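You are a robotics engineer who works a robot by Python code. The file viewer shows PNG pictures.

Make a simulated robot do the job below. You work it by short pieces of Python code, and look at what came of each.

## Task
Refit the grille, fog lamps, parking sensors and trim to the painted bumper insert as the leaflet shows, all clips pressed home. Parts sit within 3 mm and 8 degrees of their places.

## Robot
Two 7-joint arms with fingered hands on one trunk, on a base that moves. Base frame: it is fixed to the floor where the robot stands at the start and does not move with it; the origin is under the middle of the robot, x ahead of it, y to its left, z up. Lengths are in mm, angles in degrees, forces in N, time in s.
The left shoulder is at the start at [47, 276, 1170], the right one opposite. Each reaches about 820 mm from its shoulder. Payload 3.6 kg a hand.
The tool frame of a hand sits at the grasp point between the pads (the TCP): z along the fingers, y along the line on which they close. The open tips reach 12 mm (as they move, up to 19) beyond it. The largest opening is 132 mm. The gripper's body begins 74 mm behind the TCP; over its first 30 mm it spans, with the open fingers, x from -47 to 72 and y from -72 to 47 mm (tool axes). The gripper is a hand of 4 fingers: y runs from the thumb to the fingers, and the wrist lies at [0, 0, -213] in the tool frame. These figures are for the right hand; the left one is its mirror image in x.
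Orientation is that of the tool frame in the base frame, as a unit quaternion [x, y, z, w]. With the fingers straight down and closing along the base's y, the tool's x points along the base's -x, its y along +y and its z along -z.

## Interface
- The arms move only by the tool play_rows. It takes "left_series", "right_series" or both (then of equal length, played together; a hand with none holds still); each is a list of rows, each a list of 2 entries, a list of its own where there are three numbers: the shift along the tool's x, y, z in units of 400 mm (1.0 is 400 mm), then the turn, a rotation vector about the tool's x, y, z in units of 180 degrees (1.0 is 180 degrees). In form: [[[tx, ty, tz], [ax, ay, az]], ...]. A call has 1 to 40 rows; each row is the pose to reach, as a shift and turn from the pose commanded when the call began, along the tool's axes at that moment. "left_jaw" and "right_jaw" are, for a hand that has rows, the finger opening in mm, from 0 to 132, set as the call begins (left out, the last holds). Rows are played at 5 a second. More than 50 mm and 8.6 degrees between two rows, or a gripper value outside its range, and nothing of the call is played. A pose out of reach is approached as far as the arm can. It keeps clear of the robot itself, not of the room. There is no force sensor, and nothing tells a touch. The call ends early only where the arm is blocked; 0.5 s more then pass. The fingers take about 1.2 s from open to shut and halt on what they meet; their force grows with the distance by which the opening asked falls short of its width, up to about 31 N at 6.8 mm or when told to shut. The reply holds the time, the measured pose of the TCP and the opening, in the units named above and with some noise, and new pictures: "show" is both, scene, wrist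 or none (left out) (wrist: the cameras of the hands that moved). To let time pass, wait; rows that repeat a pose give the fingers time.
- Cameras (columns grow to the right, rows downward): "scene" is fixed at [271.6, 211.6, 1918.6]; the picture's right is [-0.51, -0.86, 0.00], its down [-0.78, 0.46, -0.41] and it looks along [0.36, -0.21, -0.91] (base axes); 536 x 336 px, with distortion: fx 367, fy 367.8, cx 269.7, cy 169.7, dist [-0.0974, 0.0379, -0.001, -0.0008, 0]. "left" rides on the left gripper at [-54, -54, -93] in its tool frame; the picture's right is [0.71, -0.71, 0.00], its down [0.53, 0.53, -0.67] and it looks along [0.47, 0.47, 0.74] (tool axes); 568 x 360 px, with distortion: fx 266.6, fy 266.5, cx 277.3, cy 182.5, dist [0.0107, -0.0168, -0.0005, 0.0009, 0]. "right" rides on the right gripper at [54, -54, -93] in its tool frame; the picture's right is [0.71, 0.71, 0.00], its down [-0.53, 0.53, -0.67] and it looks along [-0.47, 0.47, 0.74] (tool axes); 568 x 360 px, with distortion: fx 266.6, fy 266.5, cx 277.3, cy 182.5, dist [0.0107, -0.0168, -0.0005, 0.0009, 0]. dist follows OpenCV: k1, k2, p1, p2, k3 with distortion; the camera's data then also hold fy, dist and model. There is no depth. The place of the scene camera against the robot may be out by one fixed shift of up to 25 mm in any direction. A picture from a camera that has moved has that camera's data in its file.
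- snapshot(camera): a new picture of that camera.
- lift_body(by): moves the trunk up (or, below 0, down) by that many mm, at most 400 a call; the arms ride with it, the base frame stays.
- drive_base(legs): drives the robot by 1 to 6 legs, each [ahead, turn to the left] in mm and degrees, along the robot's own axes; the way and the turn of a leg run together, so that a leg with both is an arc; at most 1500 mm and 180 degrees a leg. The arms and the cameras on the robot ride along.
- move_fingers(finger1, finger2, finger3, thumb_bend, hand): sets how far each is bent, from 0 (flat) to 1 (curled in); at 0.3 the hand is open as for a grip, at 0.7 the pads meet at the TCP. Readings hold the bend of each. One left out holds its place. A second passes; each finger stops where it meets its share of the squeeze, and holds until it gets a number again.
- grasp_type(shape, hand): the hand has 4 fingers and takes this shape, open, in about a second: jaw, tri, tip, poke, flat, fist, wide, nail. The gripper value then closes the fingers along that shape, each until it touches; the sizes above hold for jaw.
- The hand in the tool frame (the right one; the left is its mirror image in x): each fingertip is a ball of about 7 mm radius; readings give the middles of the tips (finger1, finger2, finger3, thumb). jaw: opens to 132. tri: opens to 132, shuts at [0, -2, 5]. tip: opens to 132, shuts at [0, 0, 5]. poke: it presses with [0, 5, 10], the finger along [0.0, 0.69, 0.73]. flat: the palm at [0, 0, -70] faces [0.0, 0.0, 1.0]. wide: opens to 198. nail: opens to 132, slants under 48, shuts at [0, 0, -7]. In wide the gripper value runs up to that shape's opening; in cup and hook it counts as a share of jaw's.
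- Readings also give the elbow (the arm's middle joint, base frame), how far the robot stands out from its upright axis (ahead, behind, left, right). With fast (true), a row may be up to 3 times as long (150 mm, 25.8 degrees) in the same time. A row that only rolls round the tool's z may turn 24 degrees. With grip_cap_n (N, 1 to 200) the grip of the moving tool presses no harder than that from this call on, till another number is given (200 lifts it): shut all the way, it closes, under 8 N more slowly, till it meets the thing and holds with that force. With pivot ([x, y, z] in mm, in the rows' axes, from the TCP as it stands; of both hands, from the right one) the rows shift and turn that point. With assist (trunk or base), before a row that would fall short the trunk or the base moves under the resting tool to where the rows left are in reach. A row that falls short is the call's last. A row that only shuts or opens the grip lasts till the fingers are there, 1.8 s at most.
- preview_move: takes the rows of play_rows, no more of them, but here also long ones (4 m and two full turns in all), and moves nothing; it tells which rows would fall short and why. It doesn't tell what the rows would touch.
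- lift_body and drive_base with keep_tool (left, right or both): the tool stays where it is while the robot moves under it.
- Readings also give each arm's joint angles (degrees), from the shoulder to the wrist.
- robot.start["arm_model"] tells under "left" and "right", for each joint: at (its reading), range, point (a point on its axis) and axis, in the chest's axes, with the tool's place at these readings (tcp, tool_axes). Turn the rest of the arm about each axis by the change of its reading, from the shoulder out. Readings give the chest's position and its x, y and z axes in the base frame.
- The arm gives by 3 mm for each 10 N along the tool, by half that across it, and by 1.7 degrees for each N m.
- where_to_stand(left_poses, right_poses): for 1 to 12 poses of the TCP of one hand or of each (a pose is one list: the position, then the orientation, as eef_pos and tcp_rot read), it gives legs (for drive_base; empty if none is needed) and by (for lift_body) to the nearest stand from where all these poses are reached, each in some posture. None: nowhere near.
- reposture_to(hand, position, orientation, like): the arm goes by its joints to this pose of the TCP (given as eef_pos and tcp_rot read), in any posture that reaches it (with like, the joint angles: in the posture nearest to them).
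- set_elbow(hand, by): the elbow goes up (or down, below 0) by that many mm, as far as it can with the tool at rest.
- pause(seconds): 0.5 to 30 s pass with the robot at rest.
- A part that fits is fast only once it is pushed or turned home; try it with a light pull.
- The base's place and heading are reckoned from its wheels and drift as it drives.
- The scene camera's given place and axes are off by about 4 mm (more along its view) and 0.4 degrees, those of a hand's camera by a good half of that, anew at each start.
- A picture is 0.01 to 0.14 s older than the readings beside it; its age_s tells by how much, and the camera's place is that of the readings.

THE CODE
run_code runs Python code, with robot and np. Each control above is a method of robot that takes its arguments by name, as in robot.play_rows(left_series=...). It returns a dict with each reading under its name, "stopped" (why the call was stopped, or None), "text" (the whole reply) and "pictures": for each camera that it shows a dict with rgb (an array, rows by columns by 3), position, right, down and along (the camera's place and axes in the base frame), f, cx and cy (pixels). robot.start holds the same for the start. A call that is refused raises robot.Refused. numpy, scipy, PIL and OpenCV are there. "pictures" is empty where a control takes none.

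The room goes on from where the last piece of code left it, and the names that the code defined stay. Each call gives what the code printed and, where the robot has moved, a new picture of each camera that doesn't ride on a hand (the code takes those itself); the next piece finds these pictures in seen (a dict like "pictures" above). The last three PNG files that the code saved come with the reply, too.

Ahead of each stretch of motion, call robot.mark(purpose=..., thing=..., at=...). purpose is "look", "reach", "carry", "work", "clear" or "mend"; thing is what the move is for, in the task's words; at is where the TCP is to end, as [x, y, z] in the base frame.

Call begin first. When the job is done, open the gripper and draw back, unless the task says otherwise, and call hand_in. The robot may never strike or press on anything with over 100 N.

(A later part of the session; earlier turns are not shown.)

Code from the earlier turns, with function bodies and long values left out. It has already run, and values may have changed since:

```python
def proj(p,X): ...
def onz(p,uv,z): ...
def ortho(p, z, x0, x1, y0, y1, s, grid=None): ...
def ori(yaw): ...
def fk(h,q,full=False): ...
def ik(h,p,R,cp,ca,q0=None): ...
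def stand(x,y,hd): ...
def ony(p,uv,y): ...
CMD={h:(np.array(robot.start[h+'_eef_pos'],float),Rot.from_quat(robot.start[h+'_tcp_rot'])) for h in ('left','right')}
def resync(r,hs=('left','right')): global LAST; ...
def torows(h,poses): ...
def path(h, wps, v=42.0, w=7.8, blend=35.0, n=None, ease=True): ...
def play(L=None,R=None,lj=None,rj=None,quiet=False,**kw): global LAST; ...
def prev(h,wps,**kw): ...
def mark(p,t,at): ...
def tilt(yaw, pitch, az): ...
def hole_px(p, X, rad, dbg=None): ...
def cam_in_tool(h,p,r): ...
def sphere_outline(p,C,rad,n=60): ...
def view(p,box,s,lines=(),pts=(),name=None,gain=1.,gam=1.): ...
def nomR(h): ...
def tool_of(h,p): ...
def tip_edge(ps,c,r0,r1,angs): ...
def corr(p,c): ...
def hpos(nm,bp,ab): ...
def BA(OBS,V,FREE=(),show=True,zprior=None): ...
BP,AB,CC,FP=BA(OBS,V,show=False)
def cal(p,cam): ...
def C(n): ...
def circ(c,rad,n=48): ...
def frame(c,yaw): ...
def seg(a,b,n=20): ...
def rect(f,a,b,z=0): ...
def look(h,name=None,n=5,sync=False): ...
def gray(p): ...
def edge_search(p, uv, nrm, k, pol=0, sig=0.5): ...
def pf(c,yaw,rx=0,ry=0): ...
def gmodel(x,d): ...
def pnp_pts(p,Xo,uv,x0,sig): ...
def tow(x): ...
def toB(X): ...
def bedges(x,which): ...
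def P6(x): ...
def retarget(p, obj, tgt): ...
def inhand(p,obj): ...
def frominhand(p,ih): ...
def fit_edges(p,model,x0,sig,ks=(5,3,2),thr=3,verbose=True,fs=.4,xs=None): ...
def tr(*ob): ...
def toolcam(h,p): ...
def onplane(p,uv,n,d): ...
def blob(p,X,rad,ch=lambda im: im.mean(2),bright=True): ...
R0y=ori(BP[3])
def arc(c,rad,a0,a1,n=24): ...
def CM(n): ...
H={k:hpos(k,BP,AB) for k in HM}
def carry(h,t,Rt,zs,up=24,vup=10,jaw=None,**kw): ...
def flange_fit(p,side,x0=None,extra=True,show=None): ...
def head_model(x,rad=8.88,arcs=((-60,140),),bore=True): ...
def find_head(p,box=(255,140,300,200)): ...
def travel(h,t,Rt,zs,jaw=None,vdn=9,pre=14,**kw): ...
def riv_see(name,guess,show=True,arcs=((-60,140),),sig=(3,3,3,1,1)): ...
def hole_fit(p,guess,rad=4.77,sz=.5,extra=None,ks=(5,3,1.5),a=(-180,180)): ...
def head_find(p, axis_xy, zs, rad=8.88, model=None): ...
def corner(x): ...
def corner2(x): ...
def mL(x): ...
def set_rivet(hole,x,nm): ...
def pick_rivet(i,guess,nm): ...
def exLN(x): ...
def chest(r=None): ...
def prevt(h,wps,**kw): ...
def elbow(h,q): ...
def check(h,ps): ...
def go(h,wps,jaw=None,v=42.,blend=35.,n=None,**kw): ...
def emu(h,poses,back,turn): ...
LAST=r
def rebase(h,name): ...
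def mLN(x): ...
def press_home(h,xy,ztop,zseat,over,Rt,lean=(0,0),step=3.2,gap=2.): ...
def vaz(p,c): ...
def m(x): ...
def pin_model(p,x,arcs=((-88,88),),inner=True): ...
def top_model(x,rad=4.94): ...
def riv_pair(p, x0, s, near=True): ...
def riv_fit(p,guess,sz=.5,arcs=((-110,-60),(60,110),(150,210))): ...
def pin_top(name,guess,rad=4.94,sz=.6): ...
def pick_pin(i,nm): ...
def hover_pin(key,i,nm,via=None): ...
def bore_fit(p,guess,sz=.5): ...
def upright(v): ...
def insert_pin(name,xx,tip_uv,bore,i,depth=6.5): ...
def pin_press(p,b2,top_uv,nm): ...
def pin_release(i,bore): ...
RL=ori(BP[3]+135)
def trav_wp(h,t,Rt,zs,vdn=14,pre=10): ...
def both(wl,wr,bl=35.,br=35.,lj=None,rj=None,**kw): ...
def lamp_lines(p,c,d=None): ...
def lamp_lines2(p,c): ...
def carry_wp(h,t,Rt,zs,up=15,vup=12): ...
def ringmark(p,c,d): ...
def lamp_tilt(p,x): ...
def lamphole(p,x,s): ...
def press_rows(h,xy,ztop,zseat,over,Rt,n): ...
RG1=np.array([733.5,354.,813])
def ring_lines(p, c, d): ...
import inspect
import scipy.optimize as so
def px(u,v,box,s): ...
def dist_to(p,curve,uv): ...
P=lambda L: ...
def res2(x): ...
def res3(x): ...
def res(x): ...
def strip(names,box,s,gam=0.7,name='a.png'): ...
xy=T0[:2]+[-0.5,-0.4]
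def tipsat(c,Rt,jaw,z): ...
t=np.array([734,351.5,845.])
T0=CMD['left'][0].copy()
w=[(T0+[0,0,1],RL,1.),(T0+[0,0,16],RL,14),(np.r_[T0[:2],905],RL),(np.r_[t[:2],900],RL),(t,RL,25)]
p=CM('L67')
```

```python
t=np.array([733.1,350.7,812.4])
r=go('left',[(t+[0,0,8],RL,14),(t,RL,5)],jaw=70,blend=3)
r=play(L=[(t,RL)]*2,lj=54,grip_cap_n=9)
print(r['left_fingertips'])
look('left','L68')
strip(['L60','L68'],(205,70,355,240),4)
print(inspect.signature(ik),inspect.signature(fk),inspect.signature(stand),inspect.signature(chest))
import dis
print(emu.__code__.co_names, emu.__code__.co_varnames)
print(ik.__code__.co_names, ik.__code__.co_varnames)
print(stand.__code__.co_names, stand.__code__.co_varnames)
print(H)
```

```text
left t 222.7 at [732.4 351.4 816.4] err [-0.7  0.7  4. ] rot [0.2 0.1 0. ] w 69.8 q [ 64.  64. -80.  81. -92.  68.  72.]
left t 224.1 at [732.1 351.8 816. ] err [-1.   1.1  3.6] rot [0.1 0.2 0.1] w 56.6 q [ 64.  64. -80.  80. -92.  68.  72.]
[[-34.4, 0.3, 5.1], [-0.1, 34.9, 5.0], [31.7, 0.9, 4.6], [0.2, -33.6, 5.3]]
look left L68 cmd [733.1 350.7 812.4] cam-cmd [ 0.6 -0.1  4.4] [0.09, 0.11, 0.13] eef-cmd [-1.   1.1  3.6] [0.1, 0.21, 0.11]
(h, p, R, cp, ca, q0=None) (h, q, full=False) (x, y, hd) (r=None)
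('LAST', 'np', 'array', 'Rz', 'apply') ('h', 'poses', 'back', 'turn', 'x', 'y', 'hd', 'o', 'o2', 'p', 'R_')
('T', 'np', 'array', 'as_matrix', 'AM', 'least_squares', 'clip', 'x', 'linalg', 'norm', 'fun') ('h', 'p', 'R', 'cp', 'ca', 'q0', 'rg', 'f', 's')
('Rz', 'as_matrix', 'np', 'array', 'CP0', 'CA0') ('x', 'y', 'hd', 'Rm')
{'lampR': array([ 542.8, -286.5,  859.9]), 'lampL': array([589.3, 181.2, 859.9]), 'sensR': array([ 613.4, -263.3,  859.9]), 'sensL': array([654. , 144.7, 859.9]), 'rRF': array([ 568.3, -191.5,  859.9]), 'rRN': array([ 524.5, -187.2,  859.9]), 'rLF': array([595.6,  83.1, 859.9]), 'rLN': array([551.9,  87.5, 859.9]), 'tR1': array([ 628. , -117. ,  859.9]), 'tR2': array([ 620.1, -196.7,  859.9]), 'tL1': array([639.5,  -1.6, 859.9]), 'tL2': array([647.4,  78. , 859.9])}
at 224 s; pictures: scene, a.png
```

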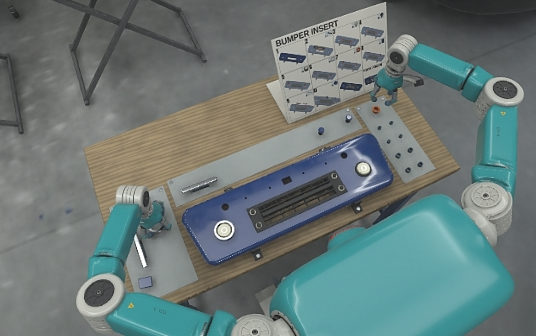

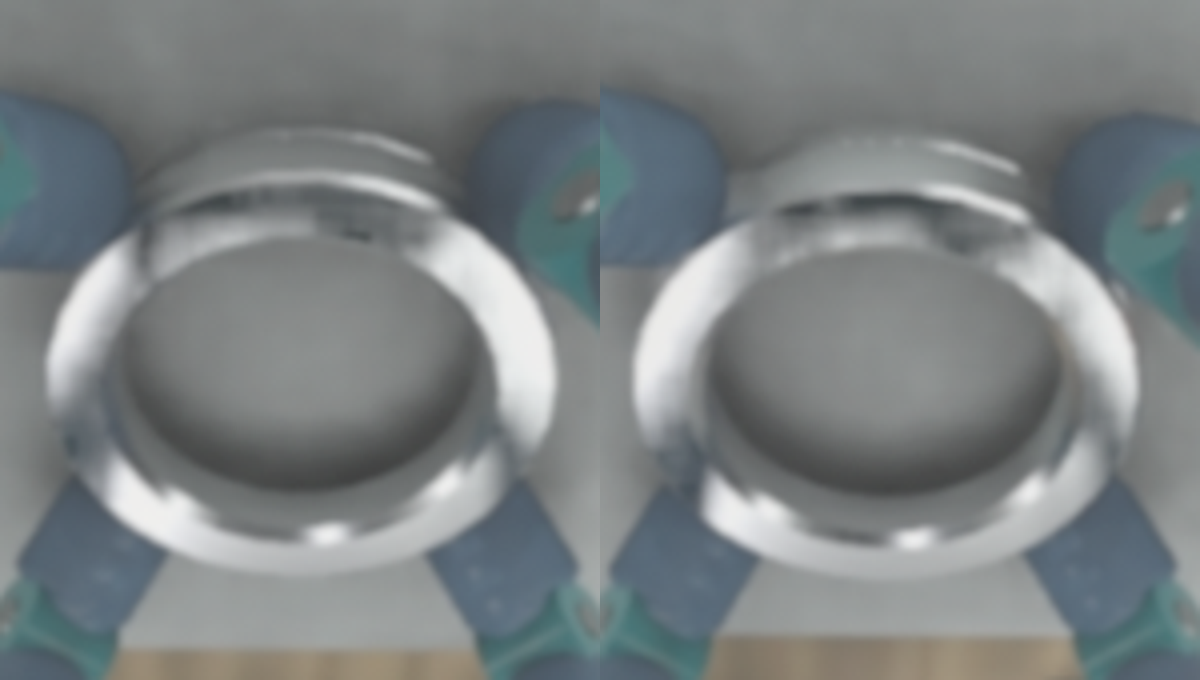

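```python
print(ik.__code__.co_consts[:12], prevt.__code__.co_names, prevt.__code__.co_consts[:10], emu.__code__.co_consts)
cp,ca=stand(214,-24.1,-2.7); print(cp,ca, chest())
q=np.array(LAST['left_joint angles']); print(q)
print(ik('left',CMD['left'][0],RL,*chest(),q0=q))
print([ (j['range']) for j in robot.start['arm_model']['left']['joints']] if 'joints' in robot.start['arm_model']['left'] else robot.start['arm_model']['left'])
```

```text
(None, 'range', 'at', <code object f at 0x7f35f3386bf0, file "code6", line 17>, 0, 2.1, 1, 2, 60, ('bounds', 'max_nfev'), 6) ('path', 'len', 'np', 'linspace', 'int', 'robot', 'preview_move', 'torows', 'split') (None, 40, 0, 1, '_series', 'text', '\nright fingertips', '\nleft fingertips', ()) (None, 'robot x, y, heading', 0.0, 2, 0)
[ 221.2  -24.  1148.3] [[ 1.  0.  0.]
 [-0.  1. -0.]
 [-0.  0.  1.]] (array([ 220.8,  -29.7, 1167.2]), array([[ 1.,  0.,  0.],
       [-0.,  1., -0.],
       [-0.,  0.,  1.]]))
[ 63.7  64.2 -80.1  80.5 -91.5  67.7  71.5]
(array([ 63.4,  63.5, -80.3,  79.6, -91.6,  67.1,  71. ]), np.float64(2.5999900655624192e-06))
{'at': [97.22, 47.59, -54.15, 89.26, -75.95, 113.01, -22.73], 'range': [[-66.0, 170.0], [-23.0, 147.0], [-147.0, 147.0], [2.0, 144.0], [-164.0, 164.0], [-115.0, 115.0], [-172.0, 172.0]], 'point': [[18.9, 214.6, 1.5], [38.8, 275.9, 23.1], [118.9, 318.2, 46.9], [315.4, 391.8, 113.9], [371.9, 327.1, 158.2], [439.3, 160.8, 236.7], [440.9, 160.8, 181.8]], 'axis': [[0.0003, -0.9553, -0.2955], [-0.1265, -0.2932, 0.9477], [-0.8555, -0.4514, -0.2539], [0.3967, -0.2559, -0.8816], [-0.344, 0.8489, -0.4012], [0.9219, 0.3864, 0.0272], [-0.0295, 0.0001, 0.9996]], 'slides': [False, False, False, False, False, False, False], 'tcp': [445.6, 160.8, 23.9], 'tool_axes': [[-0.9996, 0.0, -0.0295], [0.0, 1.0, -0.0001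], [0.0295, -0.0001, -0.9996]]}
at 224 s; pictures: none, as the robot has not moved
```

```python
def reach(h,pos,Rt,turn,back=0):
    w=emu(h,[(np.array(pos,float),Rt)],back,turn)
    mid=(np.array([600.,(CMD[h][0][1]+w[0][0][1])/2,930.]),w[0][1])
    txt=prevt(h,[(np.r_[CMD[h][0][:2],930],CMD[h][1]),mid,(np.r_[w[0][0][:2],930],w[0][1]),w[0]])
    return w[0][0],txt
tests=[('left','lampR',(541.8,-286.9,872),RL),('left','sens1',(743,-268,828),RL),('left','holdL',(804,350,822),RL),('left','sensL',(654,145,870),RL),('left','cover',(582,451,822),RL),
 ('right','holdR',(717,-491,822),R0y),('right','sens2',(736,-381,828),R0y),('right','sensR',(613,-263,870),R0y)]
for turn in (-12,-18,-24):
    for h,n,pos,Rt in tests:
        pp,txt=reach(h,pos,Rt,turn)
        print(turn,h,n,np.round(pp),str(txt)[:170].replace('\n',' | '))
```

```text
-12 left lampR [ 589. -213.  872.] left hand would fall short: row 17, 18, 19 (row 17: the arm would meet the robot's body; short by 14.0 mm and 0.0 degrees; the last pose is in reach with the trunk moved 
-12 left sens1 [ 782. -153.  828.] left hand would fall short: row 17, 18, 19, 20 (row 17: the arm would meet the robot's body; short by 42.0 mm and 0.0 degrees; no clear posture reaches the last pose from
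-12 left holdL [713. 464. 822.] every row is in reach
-12 left sensL [609. 233. 870.] every row is in reach
-12 left cover [475. 517. 822.] every row is in reach
-12 right holdR [ 803. -376.  822.] every row is in reach
-12 right sens2 [ 799. -265.  828.] every row is in reach
-12 right sensR [ 654. -175.  870.] every row is in reach
-18 left lampR [ 607. -173.  872.] every row is in reach
-18 left sens1 [792. -93. 828.] left hand would fall short: row 16, 17, 18, 19 (row 16: the arm is stretched; short by 8.0 mm and 0.0 degrees; the last pose is in reach with the trunk moved by -350.0 mm
-18 left holdL [660. 514. 822.] every row is in reach
-18 left sensL [580. 273. 870.] every row is in reach
-18 left cover [417. 541. 822.] every row is in reach
-18 right holdR [ 837. -313.  822.] right hand would fall short: row 13 (row 13: the arm is stretched; short by 5.0 mm and 0.0 degrees; the last pose is in reach with the trunk moved by -50.0 mm; with assis
-18 right sens2 [ 821. -202.  828.] every row is in reach
-18 right sensR [ 667. -128.  870.] every row is in reach
-24 left lampR [ 620. -131.  872.] every row is in reach
-24 left sens1 [796. -32. 828.] left hand would fall short: row 18 (row 18: the arm is stretched; short by 21.0 mm and 0.0 degrees; the last pose is in reach with the trunk moved by -50.0 mm; with assis
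-24 left holdL [601. 558. 822.] every row is in reach
-24 left sensL [547. 309. 870.] every row is in reach
-24 left cover [357. 560. 822.] every row is in reach
-24 right holdR [ 863. -246.  822.] right hand would fall short: row 12, 13, 14, 15 (row 12: the arm is stretched; short by 9.0 mm and 0.0 degrees; the last pose is in reach with the trunk moved by -150.0 m
-24 right sens2 [ 836. -138.  828.] right hand would fall short: row 14, 15, 16 (row 14: the arm is stretched; short by 27.0 mm and 0.0 degrees; the last pose is in reach with the trunk moved by -100.0 mm; 
-24 right sensR [676. -80. 870.] every row is in reach
at 224 s; pictures: scene
```

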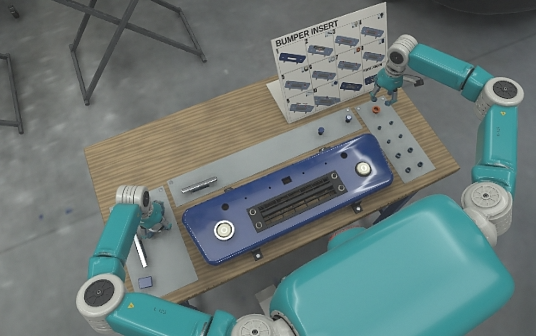

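```python
tests=[('left','lampR',(541.8,-286.9,868),RL),('left','lampR45',(541.8,-286.9,868),ori(BP[3]+90)),('right','holdR',(717,-491,818),R0y)]
for turn in (-13.5,-15,-16.5):
    for h,n,pos,Rt in tests:
        pp,txt=reach(h,pos,Rt,turn)
        print(turn,h,n,np.round(pp),str(txt)[:170].replace('\n',' | '))
```

```text
-13.5 left lampR [ 594. -203.  868.] left hand would fall short: row 17, 18, 19 (row 17: the arm would meet the robot's body; short by 8.0 mm and 0.0 degrees; the last pose is in reach with the trunk moved b
-13.5 left lampR45 [ 594. -203.  868.] left hand would fall short: row 17, 18, 19 (row 17: the arm would meet the robot's body; short by 8.0 mm and 0.0 degrees; the last pose is in reach with the trunk moved b
-13.5 right holdR [ 812. -361.  818.] every row is in reach
-15 left lampR [ 599. -193.  868.] left hand would fall short: row 18, 19 (row 18: the arm would meet the robot's body; short by 35.0 mm and 0.0 degrees; the last pose is in reach with the trunk moved by -
-15 left lampR45 [ 599. -193.  868.] left hand would fall short: row 18, 19 (row 18: the arm would meet the robot's body; short by 35.0 mm and 0.0 degrees; the last pose is in reach with the trunk moved by -
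-15 right holdR [ 821. -345.  818.] every row is in reach
-16.5 left lampR [ 603. -183.  868.] left hand would fall short: row 18, 19 (row 18: the arm would meet the robot's body; short by 6.0 mm and 0.0 degrees; the last pose is in reach with the trunk moved by -5
-16.5 left lampR45 [ 603. -183.  868.] left hand would fall short: row 18, 19 (row 18: the arm would meet the robot's body; short by 6.0 mm and 0.0 degrees; the last pose is in reach with the trunk moved by -5
-16.5 right holdR [ 829. -329.  818.] every row is in reach
at 224 s; pictures: scene
```

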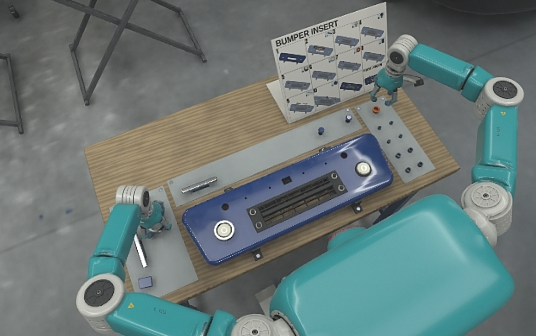

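```python
print([ (k,robot.start[k]) for k in robot.start if 'stand' in k or 'chest' in k])
S=seen['scene']; p0=C('S0')
ps=dict(p0); ps['rgb']=S['rgb']
for uv in [(178,303),(458,168),(300,246)]:
    print(uv,onz(ps,np.array([uv],float),798.))
view(ps,(150,130,536,336),3,[],name='a.png',gam=0.7)
view(CM('L67'),(0,0,568,360),2,[],name='b.png',gam=0.7)
tests=[('left','lampR',(541.8,-286.9,868),RL),('left','sens1',(743,-268,828),RL),('left','holdL',(804,350,822),RL),('left','cover',(582,451,822),RL),
 ('right','holdR',(717,-491,818),R0y),('right','sens2',(736,-381,828),R0y),('right','sensR',(613,-263,866),R0y)]
for turn,back in ((-23.5,-38),(-22,-45)):
    for h,n,pos,Rt in tests:
        pp,txt=reach(h,pos,Rt,turn,back)
        print(turn,h,n,np.round(pp),str(txt)[:170].replace('\n',' | '))
```

```text
[('stands out', [535.0, 254.0, 464.0, 558.0]), ('chest position', [7.2, 0.4, 1148.3]), ('chest axes', [[0.9996, 0.0, -0.0295], [0.0, 1.0, 0.0], [0.0295, 0.0, 0.9996]])]
(178, 303) [[485.3 396.3 798. ]]
(458, 168) [[ 391.2 -603.9  798. ]]
(300, 246) [[447.5   3.2 798. ]]
-23.5 left lampR [ 657. -128.  868.] every row is in reach
-23.5 left sens1 [834. -31. 828.] left hand would fall short: row 16, 17, 18, 19 (row 16: the arm is stretched; short by 12.0 mm and 0.0 degrees; the last pose is in reach with the trunk moved by -200.0 m
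-23.5 left holdL [643. 560. 822.] every row is in reach
-23.5 left cover [400. 564. 822.] every row is in reach
-23.5 right holdR [ 899. -246.  818.] right hand would fall short: row 12, 13, 14, 15, 16 (row 12: the arm is stretched; short by 12.0 mm and 0.0 degrees; no clear posture reaches the last pose from here; it 
-23.5 right sens2 [ 873. -137.  828.] right hand would fall short: row 14, 15, 16, 17 (row 14: the arm is stretched; short by 34.0 mm and 0.0 degrees; no clear posture reaches the last pose from here; it does
-23.5 right sensR [713. -78. 866.] every row is in reach
-22 left lampR [ 661. -138.  868.] every row is in reach
-22 left sens1 [840. -46. 828.] left hand would fall short: row 16, 17, 18, 19 (row 16: the arm is stretched; short by 23.0 mm and 0.0 degrees; no clear posture reaches the last pose from here; it does 
-22 left holdL [665. 550. 822.] every row is in reach
-22 left cover [422. 561. 822.] every row is in reach
-22 right holdR [ 900. -262.  818.] right hand would fall short: row 12, 13, 14, 15, 16 (row 12: the arm is stretched; short by 14.0 mm and 0.0 degrees; no clear posture reaches the last pose from here; it 
-22 right sens2 [ 876. -153.  828.] right hand would fall short: row 13, 14, 15, 16 (row 13: the arm is stretched; short by 30.0 mm and 0.0 degrees; no clear posture reaches the last pose from here; it does
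-22 right sensR [718. -90. 866.] every row is in reach
at 224 s; pictures: scene, a.png, b.png
```

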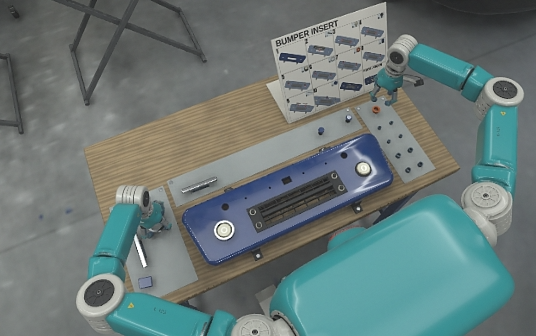

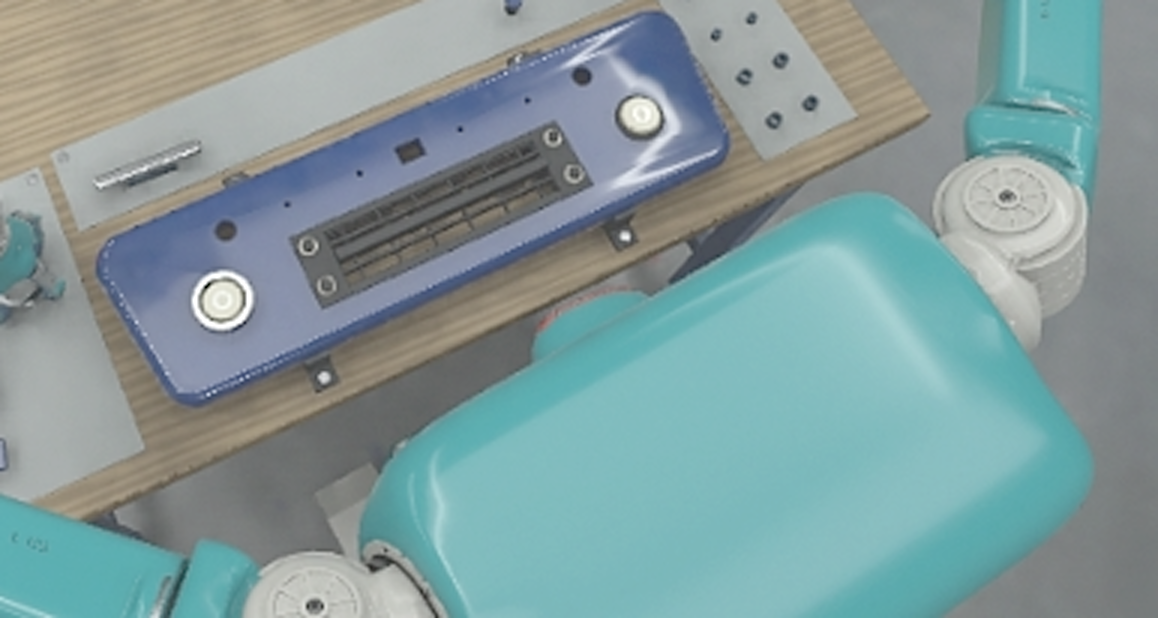

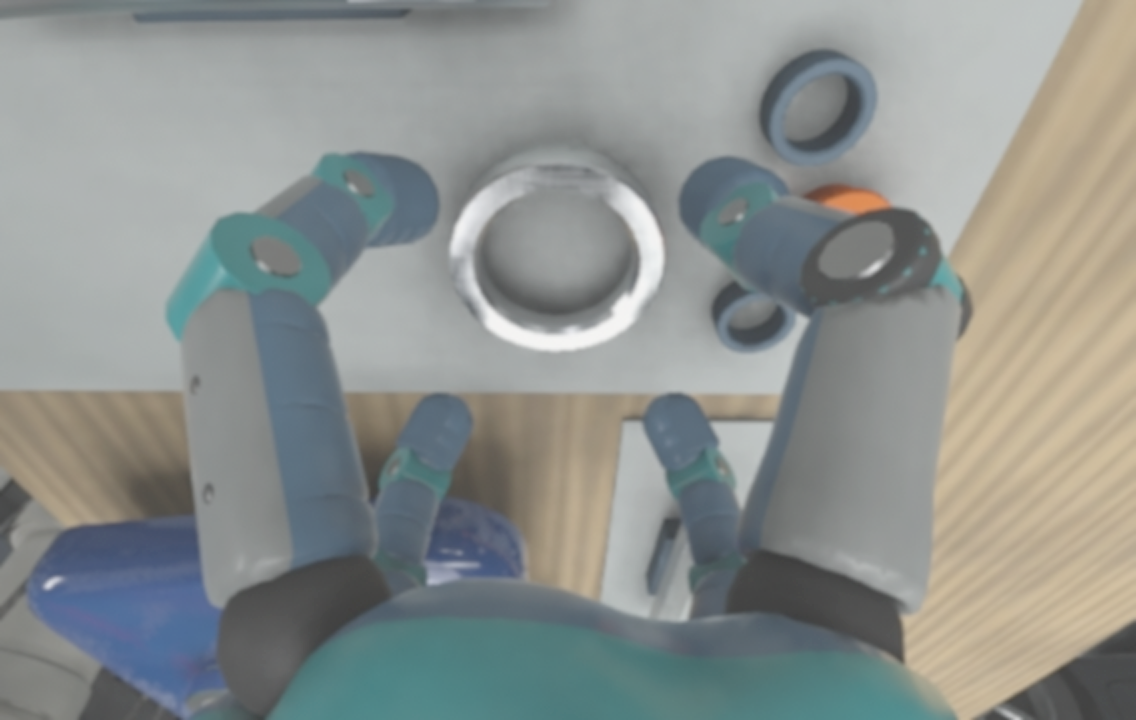

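```python
look('right','R60')
p=CM('R60')
c=np.array([717.5,-489.4,818])
view(p,(240,40,330,130),10,[proj(p,circ(c,13.5)),proj(p,circ(c,8))],name='a.png',gam=0.8)
view(p,(0,0,568,360),2,[],name='b.png',gam=0.8)
```

```text
look right R60 cmd [ 717.5 -489.4  903. ] cam-cmd [-0.1 -0.8 -0.1] [-0.27, -0.05, -0.02] eef-cmd [-0.1 -0.9 -0.9] [-0.34, 0.02, 0.06]
at 224 s; pictures: a.png, b.png
```

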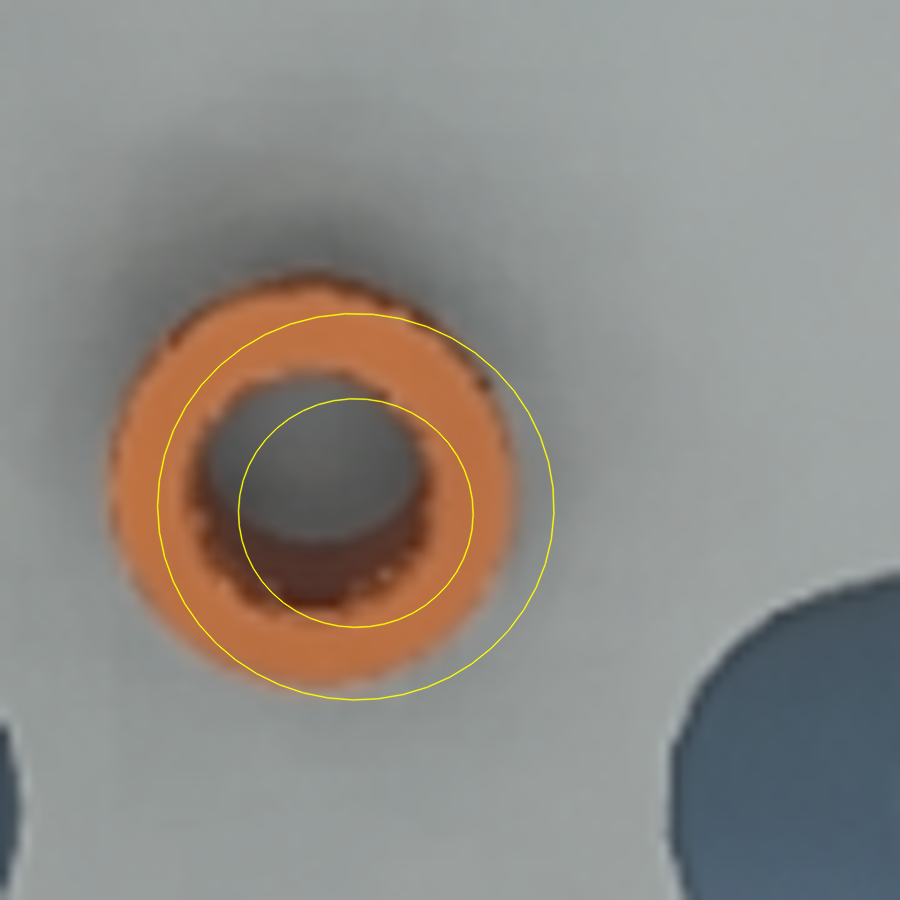

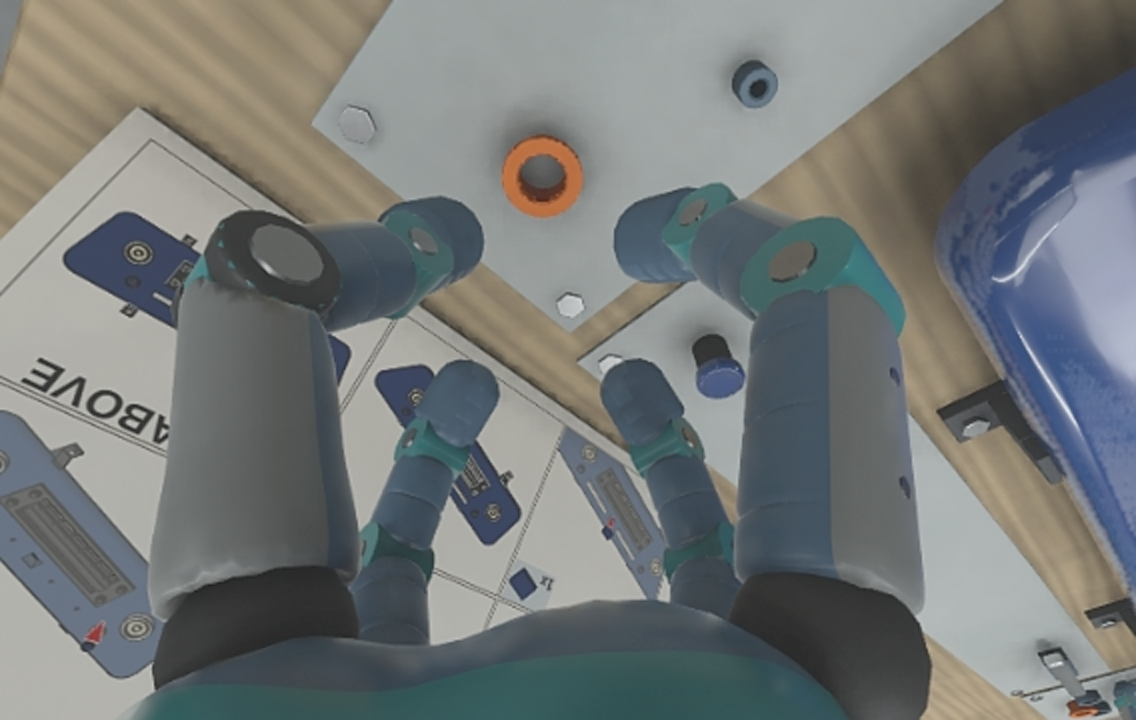

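```python
box=(240,40,330,130);s=10
o=P([(111,488),(517,488),(315,688),(315,288),(172,630),(460,628),(175,347),(455,345)])
it=P([(188,490),(434,490),(310,608),(312,372),(225,575),(398,572)])
ib=P([(315,541),(250,525),(385,520)])
def res(x):
    c=x[:3]
    return np.r_[dist_to(p,circ(c,x[3],200),o),dist_to(p,circ(c,x[4],200),it),dist_to(p,circ(np.r_[c[:2],802],x[4],200),ib)]
f=so.least_squares(res,np.r_[715,-491,818,13.5,8])
print(f.x,np.round(f.fun,1))
print(onz(p,np.array([(70,54),(215,165),(280,213)],float),799.))
HR=f.x[:3].copy()
```

```text
[ 719.8 -491.4  813.6   14.1    8.4] [-0.1  0.1  0.3 -0.   0.1  0.2 -0.6  0.1  0.4  0.  -0.4  0.3  0.1 -0.5 -0.2  0.3 -0. ]
[[ 793.1 -610.7  799. ]
 [ 814.5 -483.   799. ]
 [ 827.8 -392.8  799. ]]
at 224 s; pictures: none, as the robot has not moved
```

```python
TL=CMD['left'][0].copy()
tr=np.array([719.8,-491.4,843.])
mark('reach','sensor holder',[719.8,-491.4,820])
wl=[(TL+[0,0,16],RL,10),(TL+[0,0,70],RL,35),(np.array([715.,310.,925.]),RL,35)]
wr=[(tr+[0,0,25],R0y,14),(tr,R0y,10)]
r=both(wl,wr,[3,30],[10],rj=40)
look('right','R61')
p=CM('R61')
view(p,(230,80,320,170),10,[proj(p,circ(HR,14.1)),proj(p,circ(HR,8.4)),proj(p,circ(np.r_[HR[:2],802],8.4))],name='a.png',gam=0.8)
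look('left','L69')
strip(['L61','L69'],(205,70,355,240),4,name='b.png')
```

```text
left t 226.0 at [714.5 310.5 926.4] err [-0.5  0.5  1.4] rot [0.2 0.1 0.1] w 55.8 q [ 73.  71. -76.  95. -88.  79.  82.]
right t 226.0 at [ 718.1 -490.8  841.5] err [-1.7  0.6 -1.5] rot [-0.3  0.   0.1] w 39.9 q [ 60.  64. -69.  72.  87. -75. -66.]
look right R61 cmd [ 719.8 -491.4  843. ] cam-cmd [-1.4 -0.5 -1.4] [-0.3, 0.11, -0.0] eef-cmd [-1.7  0.6 -1.5] [-0.34, 0.02, 0.06]
look left L69 cmd [715. 310. 925.] cam-cmd [ 0.7 -0.1  2.6] [0.12, -0.06, 0.2] eef-cmd [-0.5  0.5  1.4] [0.15, 0.05, 0.11]
at 226 s; pictures: scene, a.png, b.png
```

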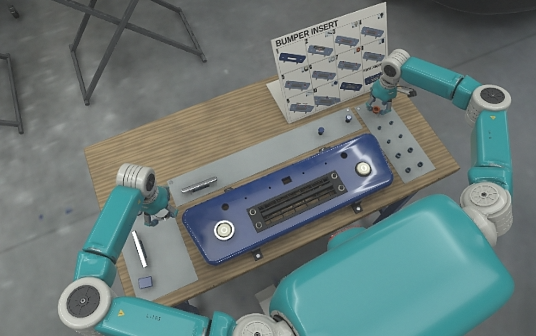

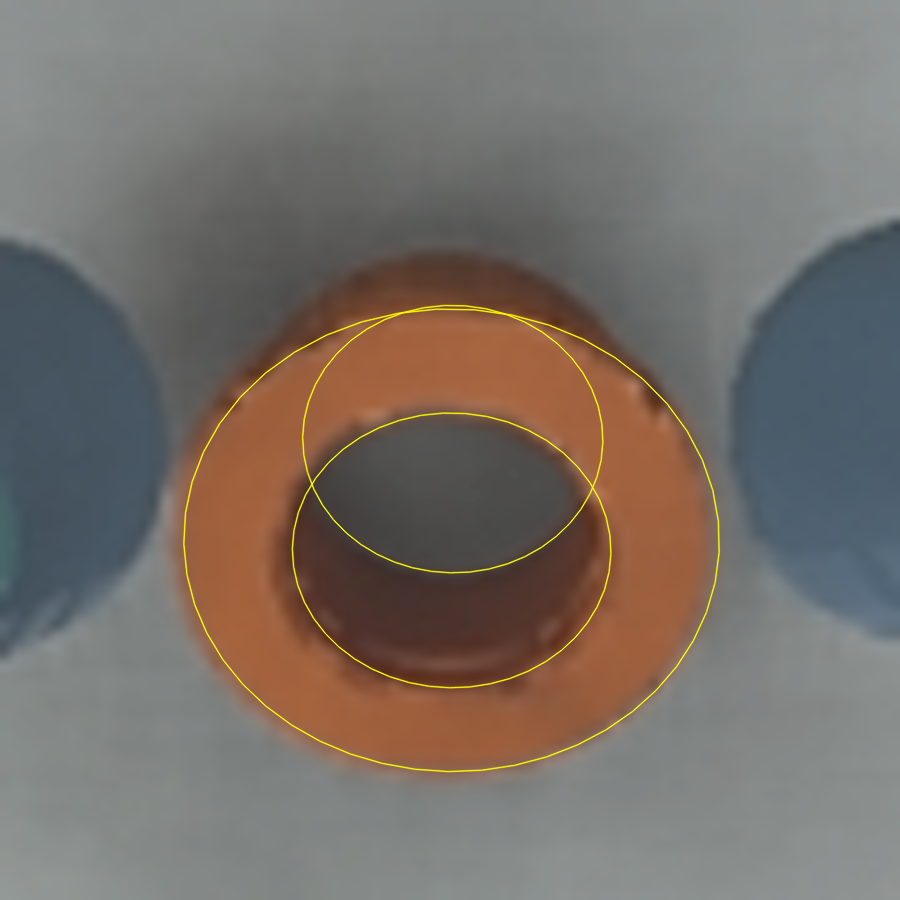

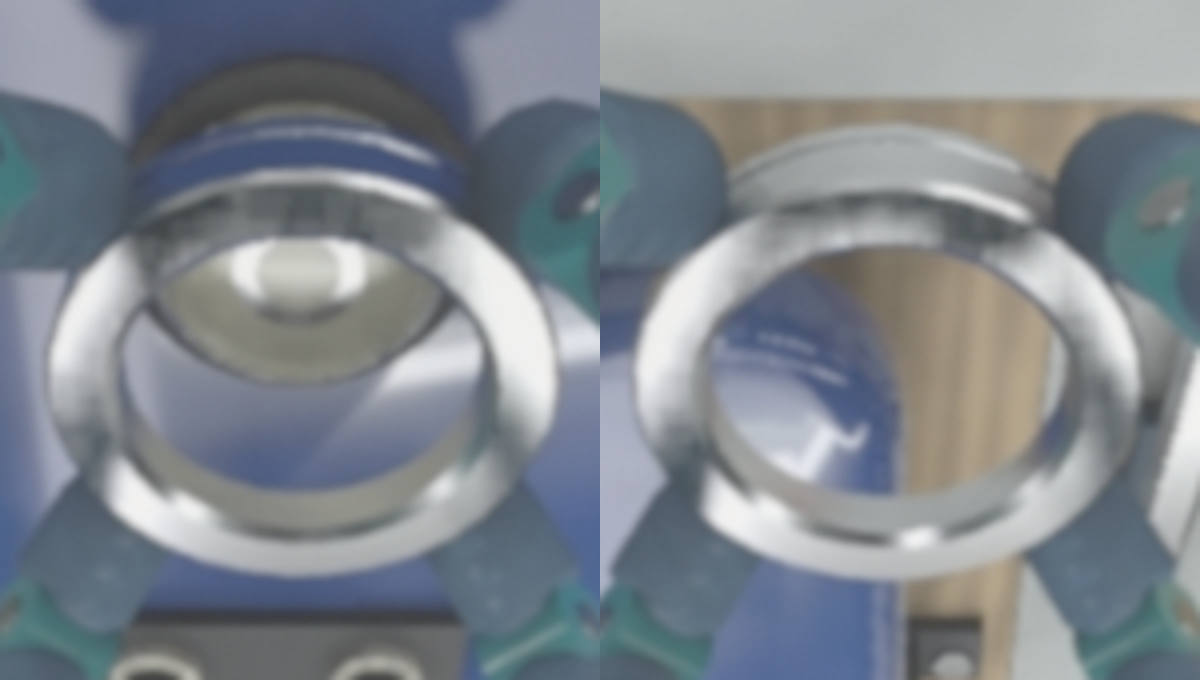

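```python
pA=CM('R60');oA,itA,ibA=o,it,ib
box=(230,80,320,170);s=10
pB=CM('R61')
oB=P([(168,540),(712,540),(440,780),(440,312),(235,700),(640,700),(235,400),(645,400)])
itB=P([(273,555),(606,555),(440,695),(440,408),(320,650),(560,650)])
ibB=P([(440,568),(360,545),(530,545)])
obB=P([(440,250),(360,272),(530,275),(300,325),(590,325)])
def res(x):
    c=x[:3];c2=c+np.r_[x[7:9],0]
    return np.r_[dist_to(pA,circ(c,x[3],200),oA),dist_to(pA,circ(c,x[4],200),itA),dist_to(pA,circ(np.r_[c[:2],x[5]],x[4]-0.3,200),ibA),
      dist_to(pB,circ(c2,x[3],200),oB),dist_to(pB,circ(c2,x[4],200),itB),dist_to(pB,circ(np.r_[c2[:2],x[5]],x[4]-0.3,200),ibB),dist_to(pB,circ(np.r_[c2[:2],x[5]],x[6],200),obB),x[7:9]/0.6,(x[5]-802.5)/1.0]
f=so.least_squares(res,np.r_[HR,14.1,8.4,802,11,0,0])
print(f.x,np.round(f.fun,1))
print(R0y.as_matrix().round(2))
```

```text
[ 719.5 -491.7  814.8   14.1    8.6  802.5   10.9    0.3   -0.4] [-0.3  0.2  0.1  0.  -0.1  0.1 -0.7  0.2 -0.1 -0.2 -0.7  0.  -0.4 -0.7  0.2  0.6  0.4  0.4  0.2  0.4  0.   0.5 -0.1 -0.5 -0.4  0.4  0.1 -0.1  0.5  0.1 -0.2
 -0.1 -0.1  0.   0.9  0.2  0.2 -0.9 -0.4  0.5 -0.6  0. ]
[[-1.   0.1  0. ]
 [ 0.1  1.   0. ]
 [ 0.   0.  -1. ]]
at 226 s; pictures: none, as the robot has not moved
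```

```python
t=np.array([719.8,-491.7,821.0])
r=go('right',[(t+[0,0,6],R0y,10),(t,R0y,4)],jaw=35,blend=2)
look('right','R62')
r=play(R=[(t,R0y)]*2,rj=25,grip_cap_n=4)
print(r['right_fingertips'])
look('right','R63')
strip(['R62','R63'],(225,120,325,230),6)
```

```text
right t 227.5 at [ 718.6 -493.3  821.5] err [-1.2 -1.6  0.5] rot [-0.3  0.   0.1] w 34.2 q [ 59.  62. -69.  70.  86. -74. -67.]
look right R62 cmd [ 719.8 -491.7  821. ] cam-cmd [-0.7 -0.1  0.2] [-0.24, 0.06, -0.01] eef-cmd [-1.2 -1.6  0.5] [-0.34, 0.02, 0.06]
right t 228.8 at [ 718.8 -493.4  821.8] err [-1.  -1.7  0.8] rot [-0.3  0.  -0.1] w 28.5 q [ 59.  62. -69.  70.  86. -74. -67.]
[[19.3, 0.1, 4.3], [0.1, 19.1, 4.1], [-18.9, -0.2, 3.8], [-0.4, -19.1, 5.2]]
look right R63 cmd [ 719.8 -491.7  821. ] cam-cmd [-0.6 -0.2  0.5] [-0.25, 0.05, -0.02] eef-cmd [-1.  -1.7  0.8] [-0.34, 0.02, -0.05]
at 229 s; pictures: scene, a.png
```

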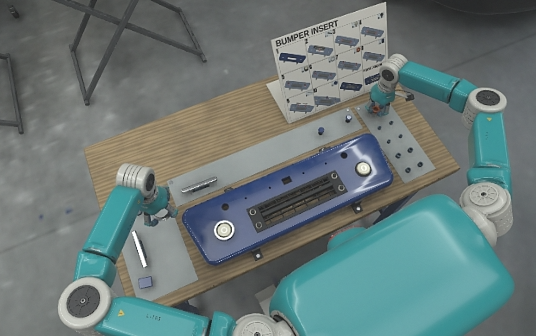

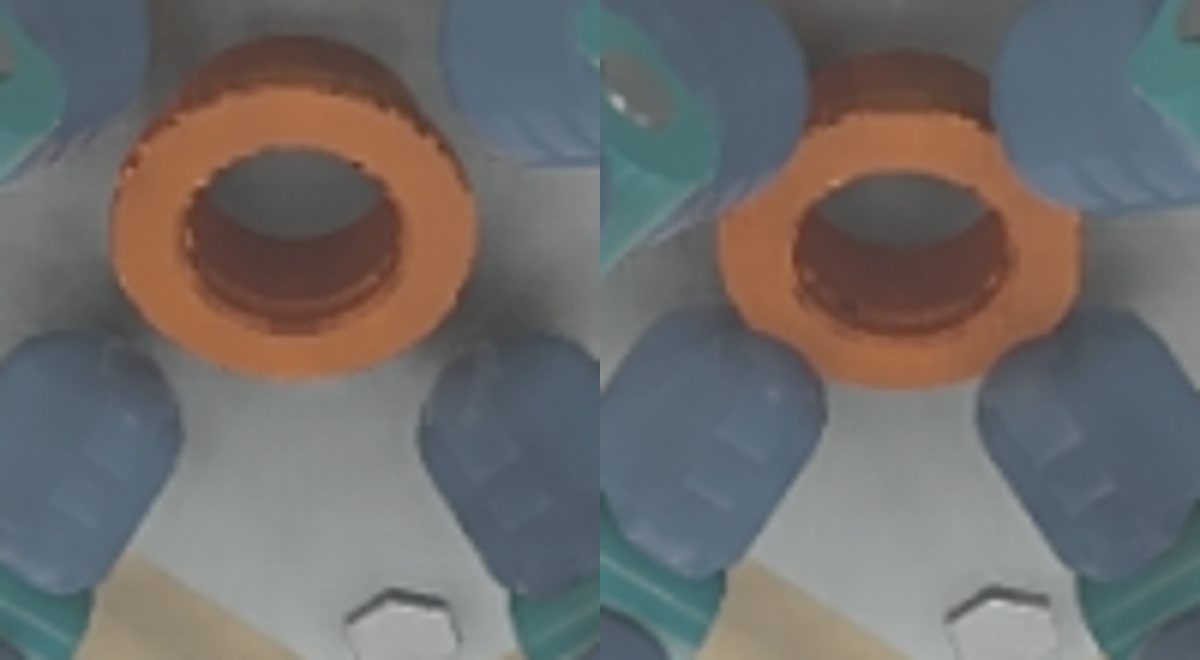

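```python
TR=CMD['right'][0].copy()
tw=np.array([670.,-470.,900.])
mark('carry','sensor holder',tw)
r=go('right',[(TR+[0,0,14],R0y,7),(TR+[0,0,55],R0y,25),(tw,R0y,30)],blend=[3,25])
look('right','R64')
strip(['R63','R64'],(225,120,325,230),6)
print(r['right_width'])
```

```text
right t 230.7 at [ 669.5 -469.9  899.2] err [-0.5  0.1 -0.8] rot [-0.3 -0.1 -0.1] w 28.5 q [ 62.  75. -68.  93.  89. -78. -55.]
look right R64 cmd [ 670. -470.  900.] cam-cmd [-0.6  0.9  0.6] [-0.37, 0.04, 0.03] eef-cmd [-0.5  0.1 -0.8] [-0.35, -0.1, -0.05]
28.5
at 231 s; pictures: scene, a.png
```

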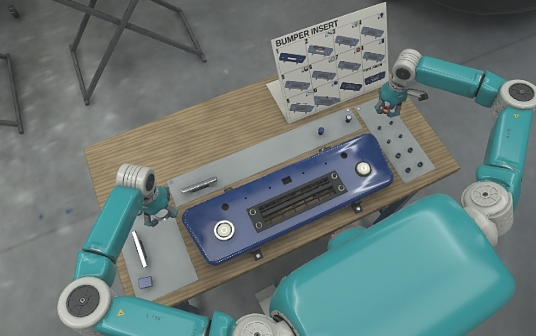

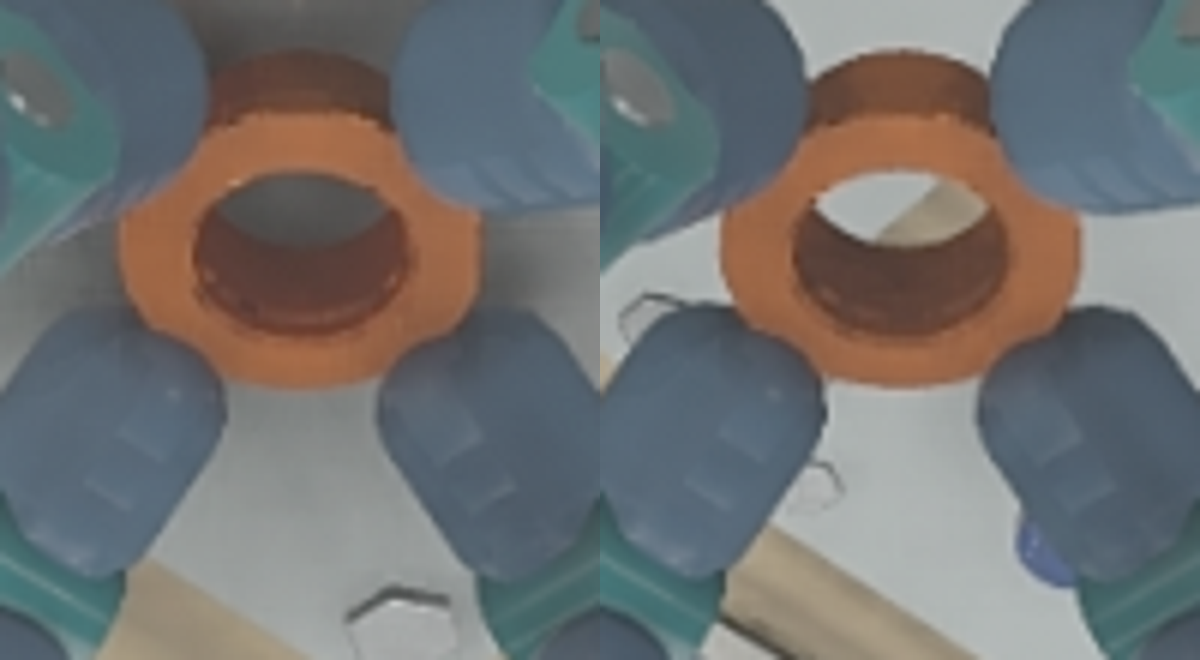

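```python
mark('carry','chrome ring',[542,-287,900])
r=robot.drive_base(legs=[[0,-18]],keep_tool='right')
print(r['stopped'],r['robot x, y, heading'],r['left_eef_pos'],r['right_eef_pos'],r['left_width'],r['right_width'],r['left_joint angles'],r['right_joint angles'])
LAST=r
look('left','L70');rebase('left','L70')
look('right','R65');rebase('right','R65')
print(CMD['left'][0],CMD['left'][1].as_euler('zyx',degrees=True),RL.as_euler('zyx',degrees=True))
print(CMD['right'][0],CMD['right'][1].as_euler('zyx',degrees=True))
view(CM('L70'),(0,0,568,360),2,[],name='a.png')
```

```text
None [217.1, -9.0, -20.4] [791.7, 137.0, 925.9] [663.5, -471.8, 899.7] 55.4 24.9 [73.4, 68.7, -75.9, 95.8, -88.4, 79.3, 83.8] [74.0, 43.9, -69.5, 64.4, 84.6, -84.5, -70.1]
look left L70 cmd [715. 310. 925.] cam-cmd [  78.4 -173.5    2.4] [0.03, 0.0, -18.54] eef-cmd [  76.7 -173.     0.9] [-0.0, -0.0, -18.55]
look right R65 cmd [ 670. -470.  900.] cam-cmd [-6.7 -2.4 -0.7] [-0.16, -0.09, -0.64] eef-cmd [-6.5 -1.8 -0.3] [-0.12, -0.11, -0.63]
[792.5 136.8 926.6] [  69.2    0.  -180. ] [  50.7    0.  -180. ]
[ 663.4 -472.1  899.5] [-173.7    0.1  179.9]
at 234 s; pictures: scene, a.png
```

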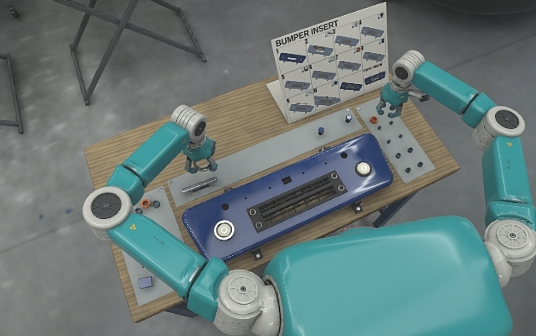

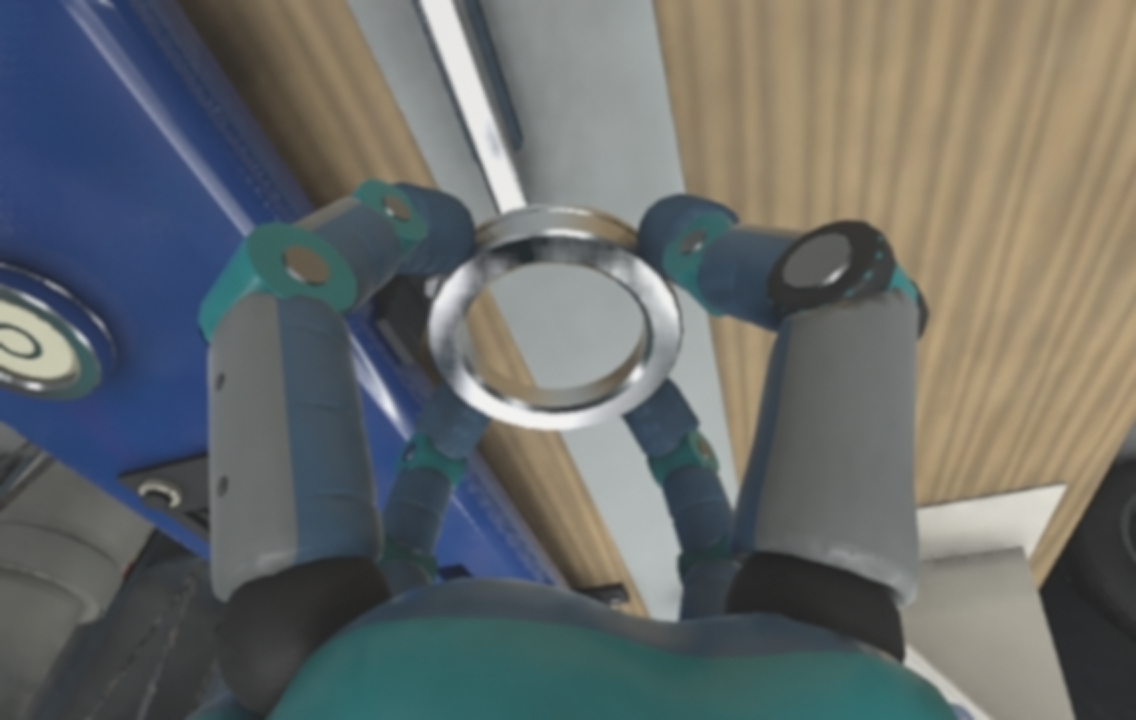

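```python
view(CM('R65'),(0,0,568,360),2,[],name='a.png')
ps=dict(C('S0')); ps['rgb']=seen['scene']['rgb']
view(ps,(340,60,440,160),9,[],name='b.png')
print(r['text'])
```

```text
t: 234.4
left_eef_pos: [791.7, 137.0, 925.9]
left_tcp_rot: [0.823, -0.568, 0.0, 0.0]
left_width: 55.4
left_shape: jaw
left_bend: [0.53, 0.53, 0.54, 0.54]
left_fingertips: [[-33.9, -0.2, 4.4], [-0.1, 34.9, 5.0], [34.4, -0.1, 5.0], [0.2, -33.6, 5.3]]
left_joint angles: [73.4, 68.7, -75.9, 95.8, -88.4, 79.3, 83.8]
left_elbow: [637.0, 375.9, 1192.7]
right_eef_pos: [663.5, -471.8, 899.7]
right_tcp_rot: [0.055, 0.999, -0.001, 0.001]
right_width: 24.9
right_shape: jaw
right_bend: [0.63, 0.63, 0.63, 0.63]
right_fingertips: [[19.3, -0.2, 5.2], [-0.5, 18.5, 4.1], [-19.1, 0.8, 5.9], [-0.4, -19.1, 5.2]]
right_joint angles: [74.0, 43.9, -69.5, 64.4, 84.6, -84.5, -70.1]
right_elbow: [375.4, -510.7, 1145.8]
trunk travel left (down, up): [-447.0, 229.0]
robot x, y, heading: [217.1, -9.0, -20.4]
stands out: [635.0, 255.0, 583.0, 476.0]
chest position: [223.3, -12.2, 1169.8]
chest axes: [[0.9345, -0.3553, -0.023], [0.3554, 0.9347, 0.0001], [0.0215, -0.0083, 0.9997]]
at 234 s; pictures: a.png, b.png
```

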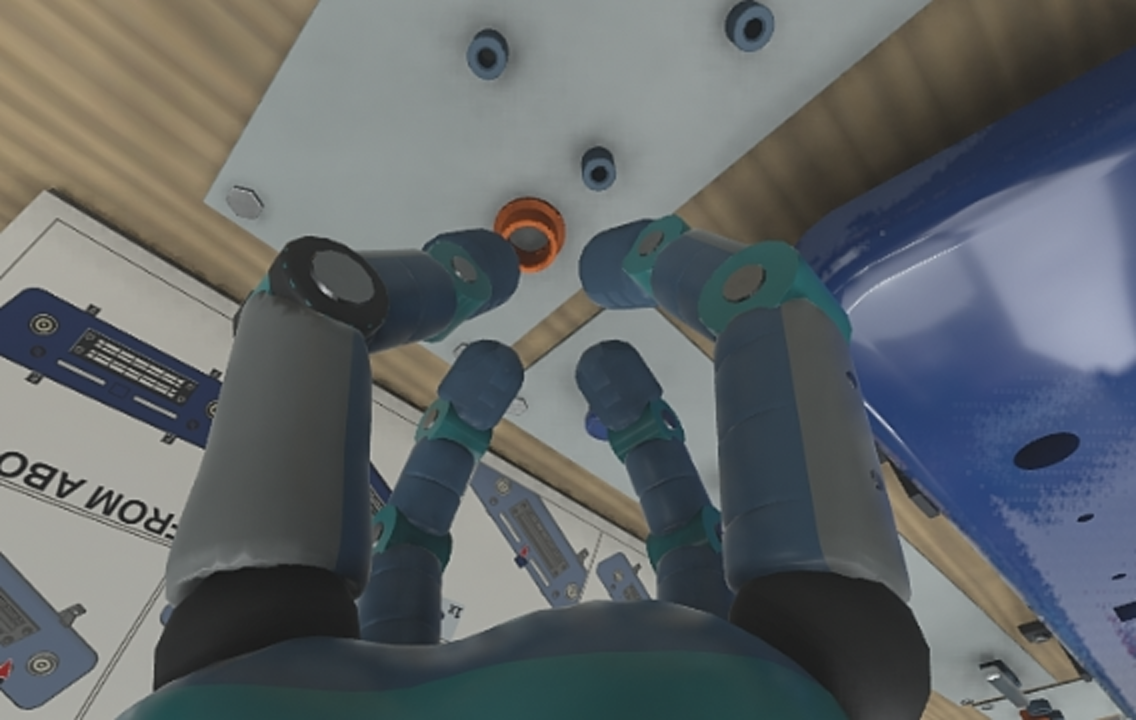

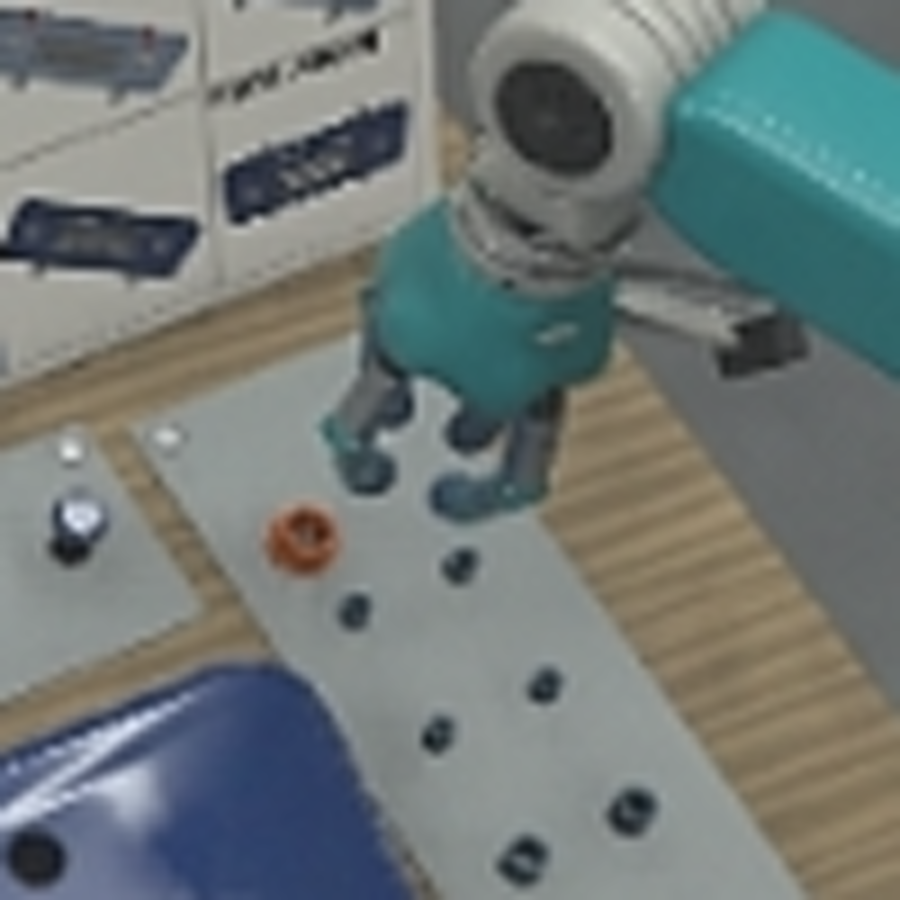

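```python
RL2=upright(CMD['left'][1]) if False else ori(BP[3]+135-18.5)
print((RL2.inv()*CMD['left'][1]).as_rotvec(degrees=True))
# check odometry drift from the right camera: known tray bolt and sensor hole
p=CM('R65')
print(onz(p,np.array([(1046/2,451/2)]),860.),H['sensR'])
print(onz(p,np.array([(244/2,202/2)]),804.),onz(CM('R60'),np.array([(357/2,123/2)]),804.))
t=np.array([541.8,-286.9,900.])
w=[(np.array([640.,-120.,925.]),RL2),(t+[0,0,12],RL2),(t,RL2,12)]
print(prevt('left',w+[(t+[0,0,-32],RL2)]))
```

```text
[ 0. -0.  0.]
[[ 611.4 -267.1  860. ]] [ 613.4 -263.3  859.9]
[[ 744.2 -553.4  804. ]] [[ 747.9 -549.8  804. ]]
left hand would fall short: row 13, 14, 15 (row 13: the arm would meet the robot's body; short by 8.0 mm and 0.0 degrees; the last pose is in reach with the trunk moved by -300.0 mm; with assist the robot looks for a place from which the rows are in reach)
at 234 s; pictures: scene
```

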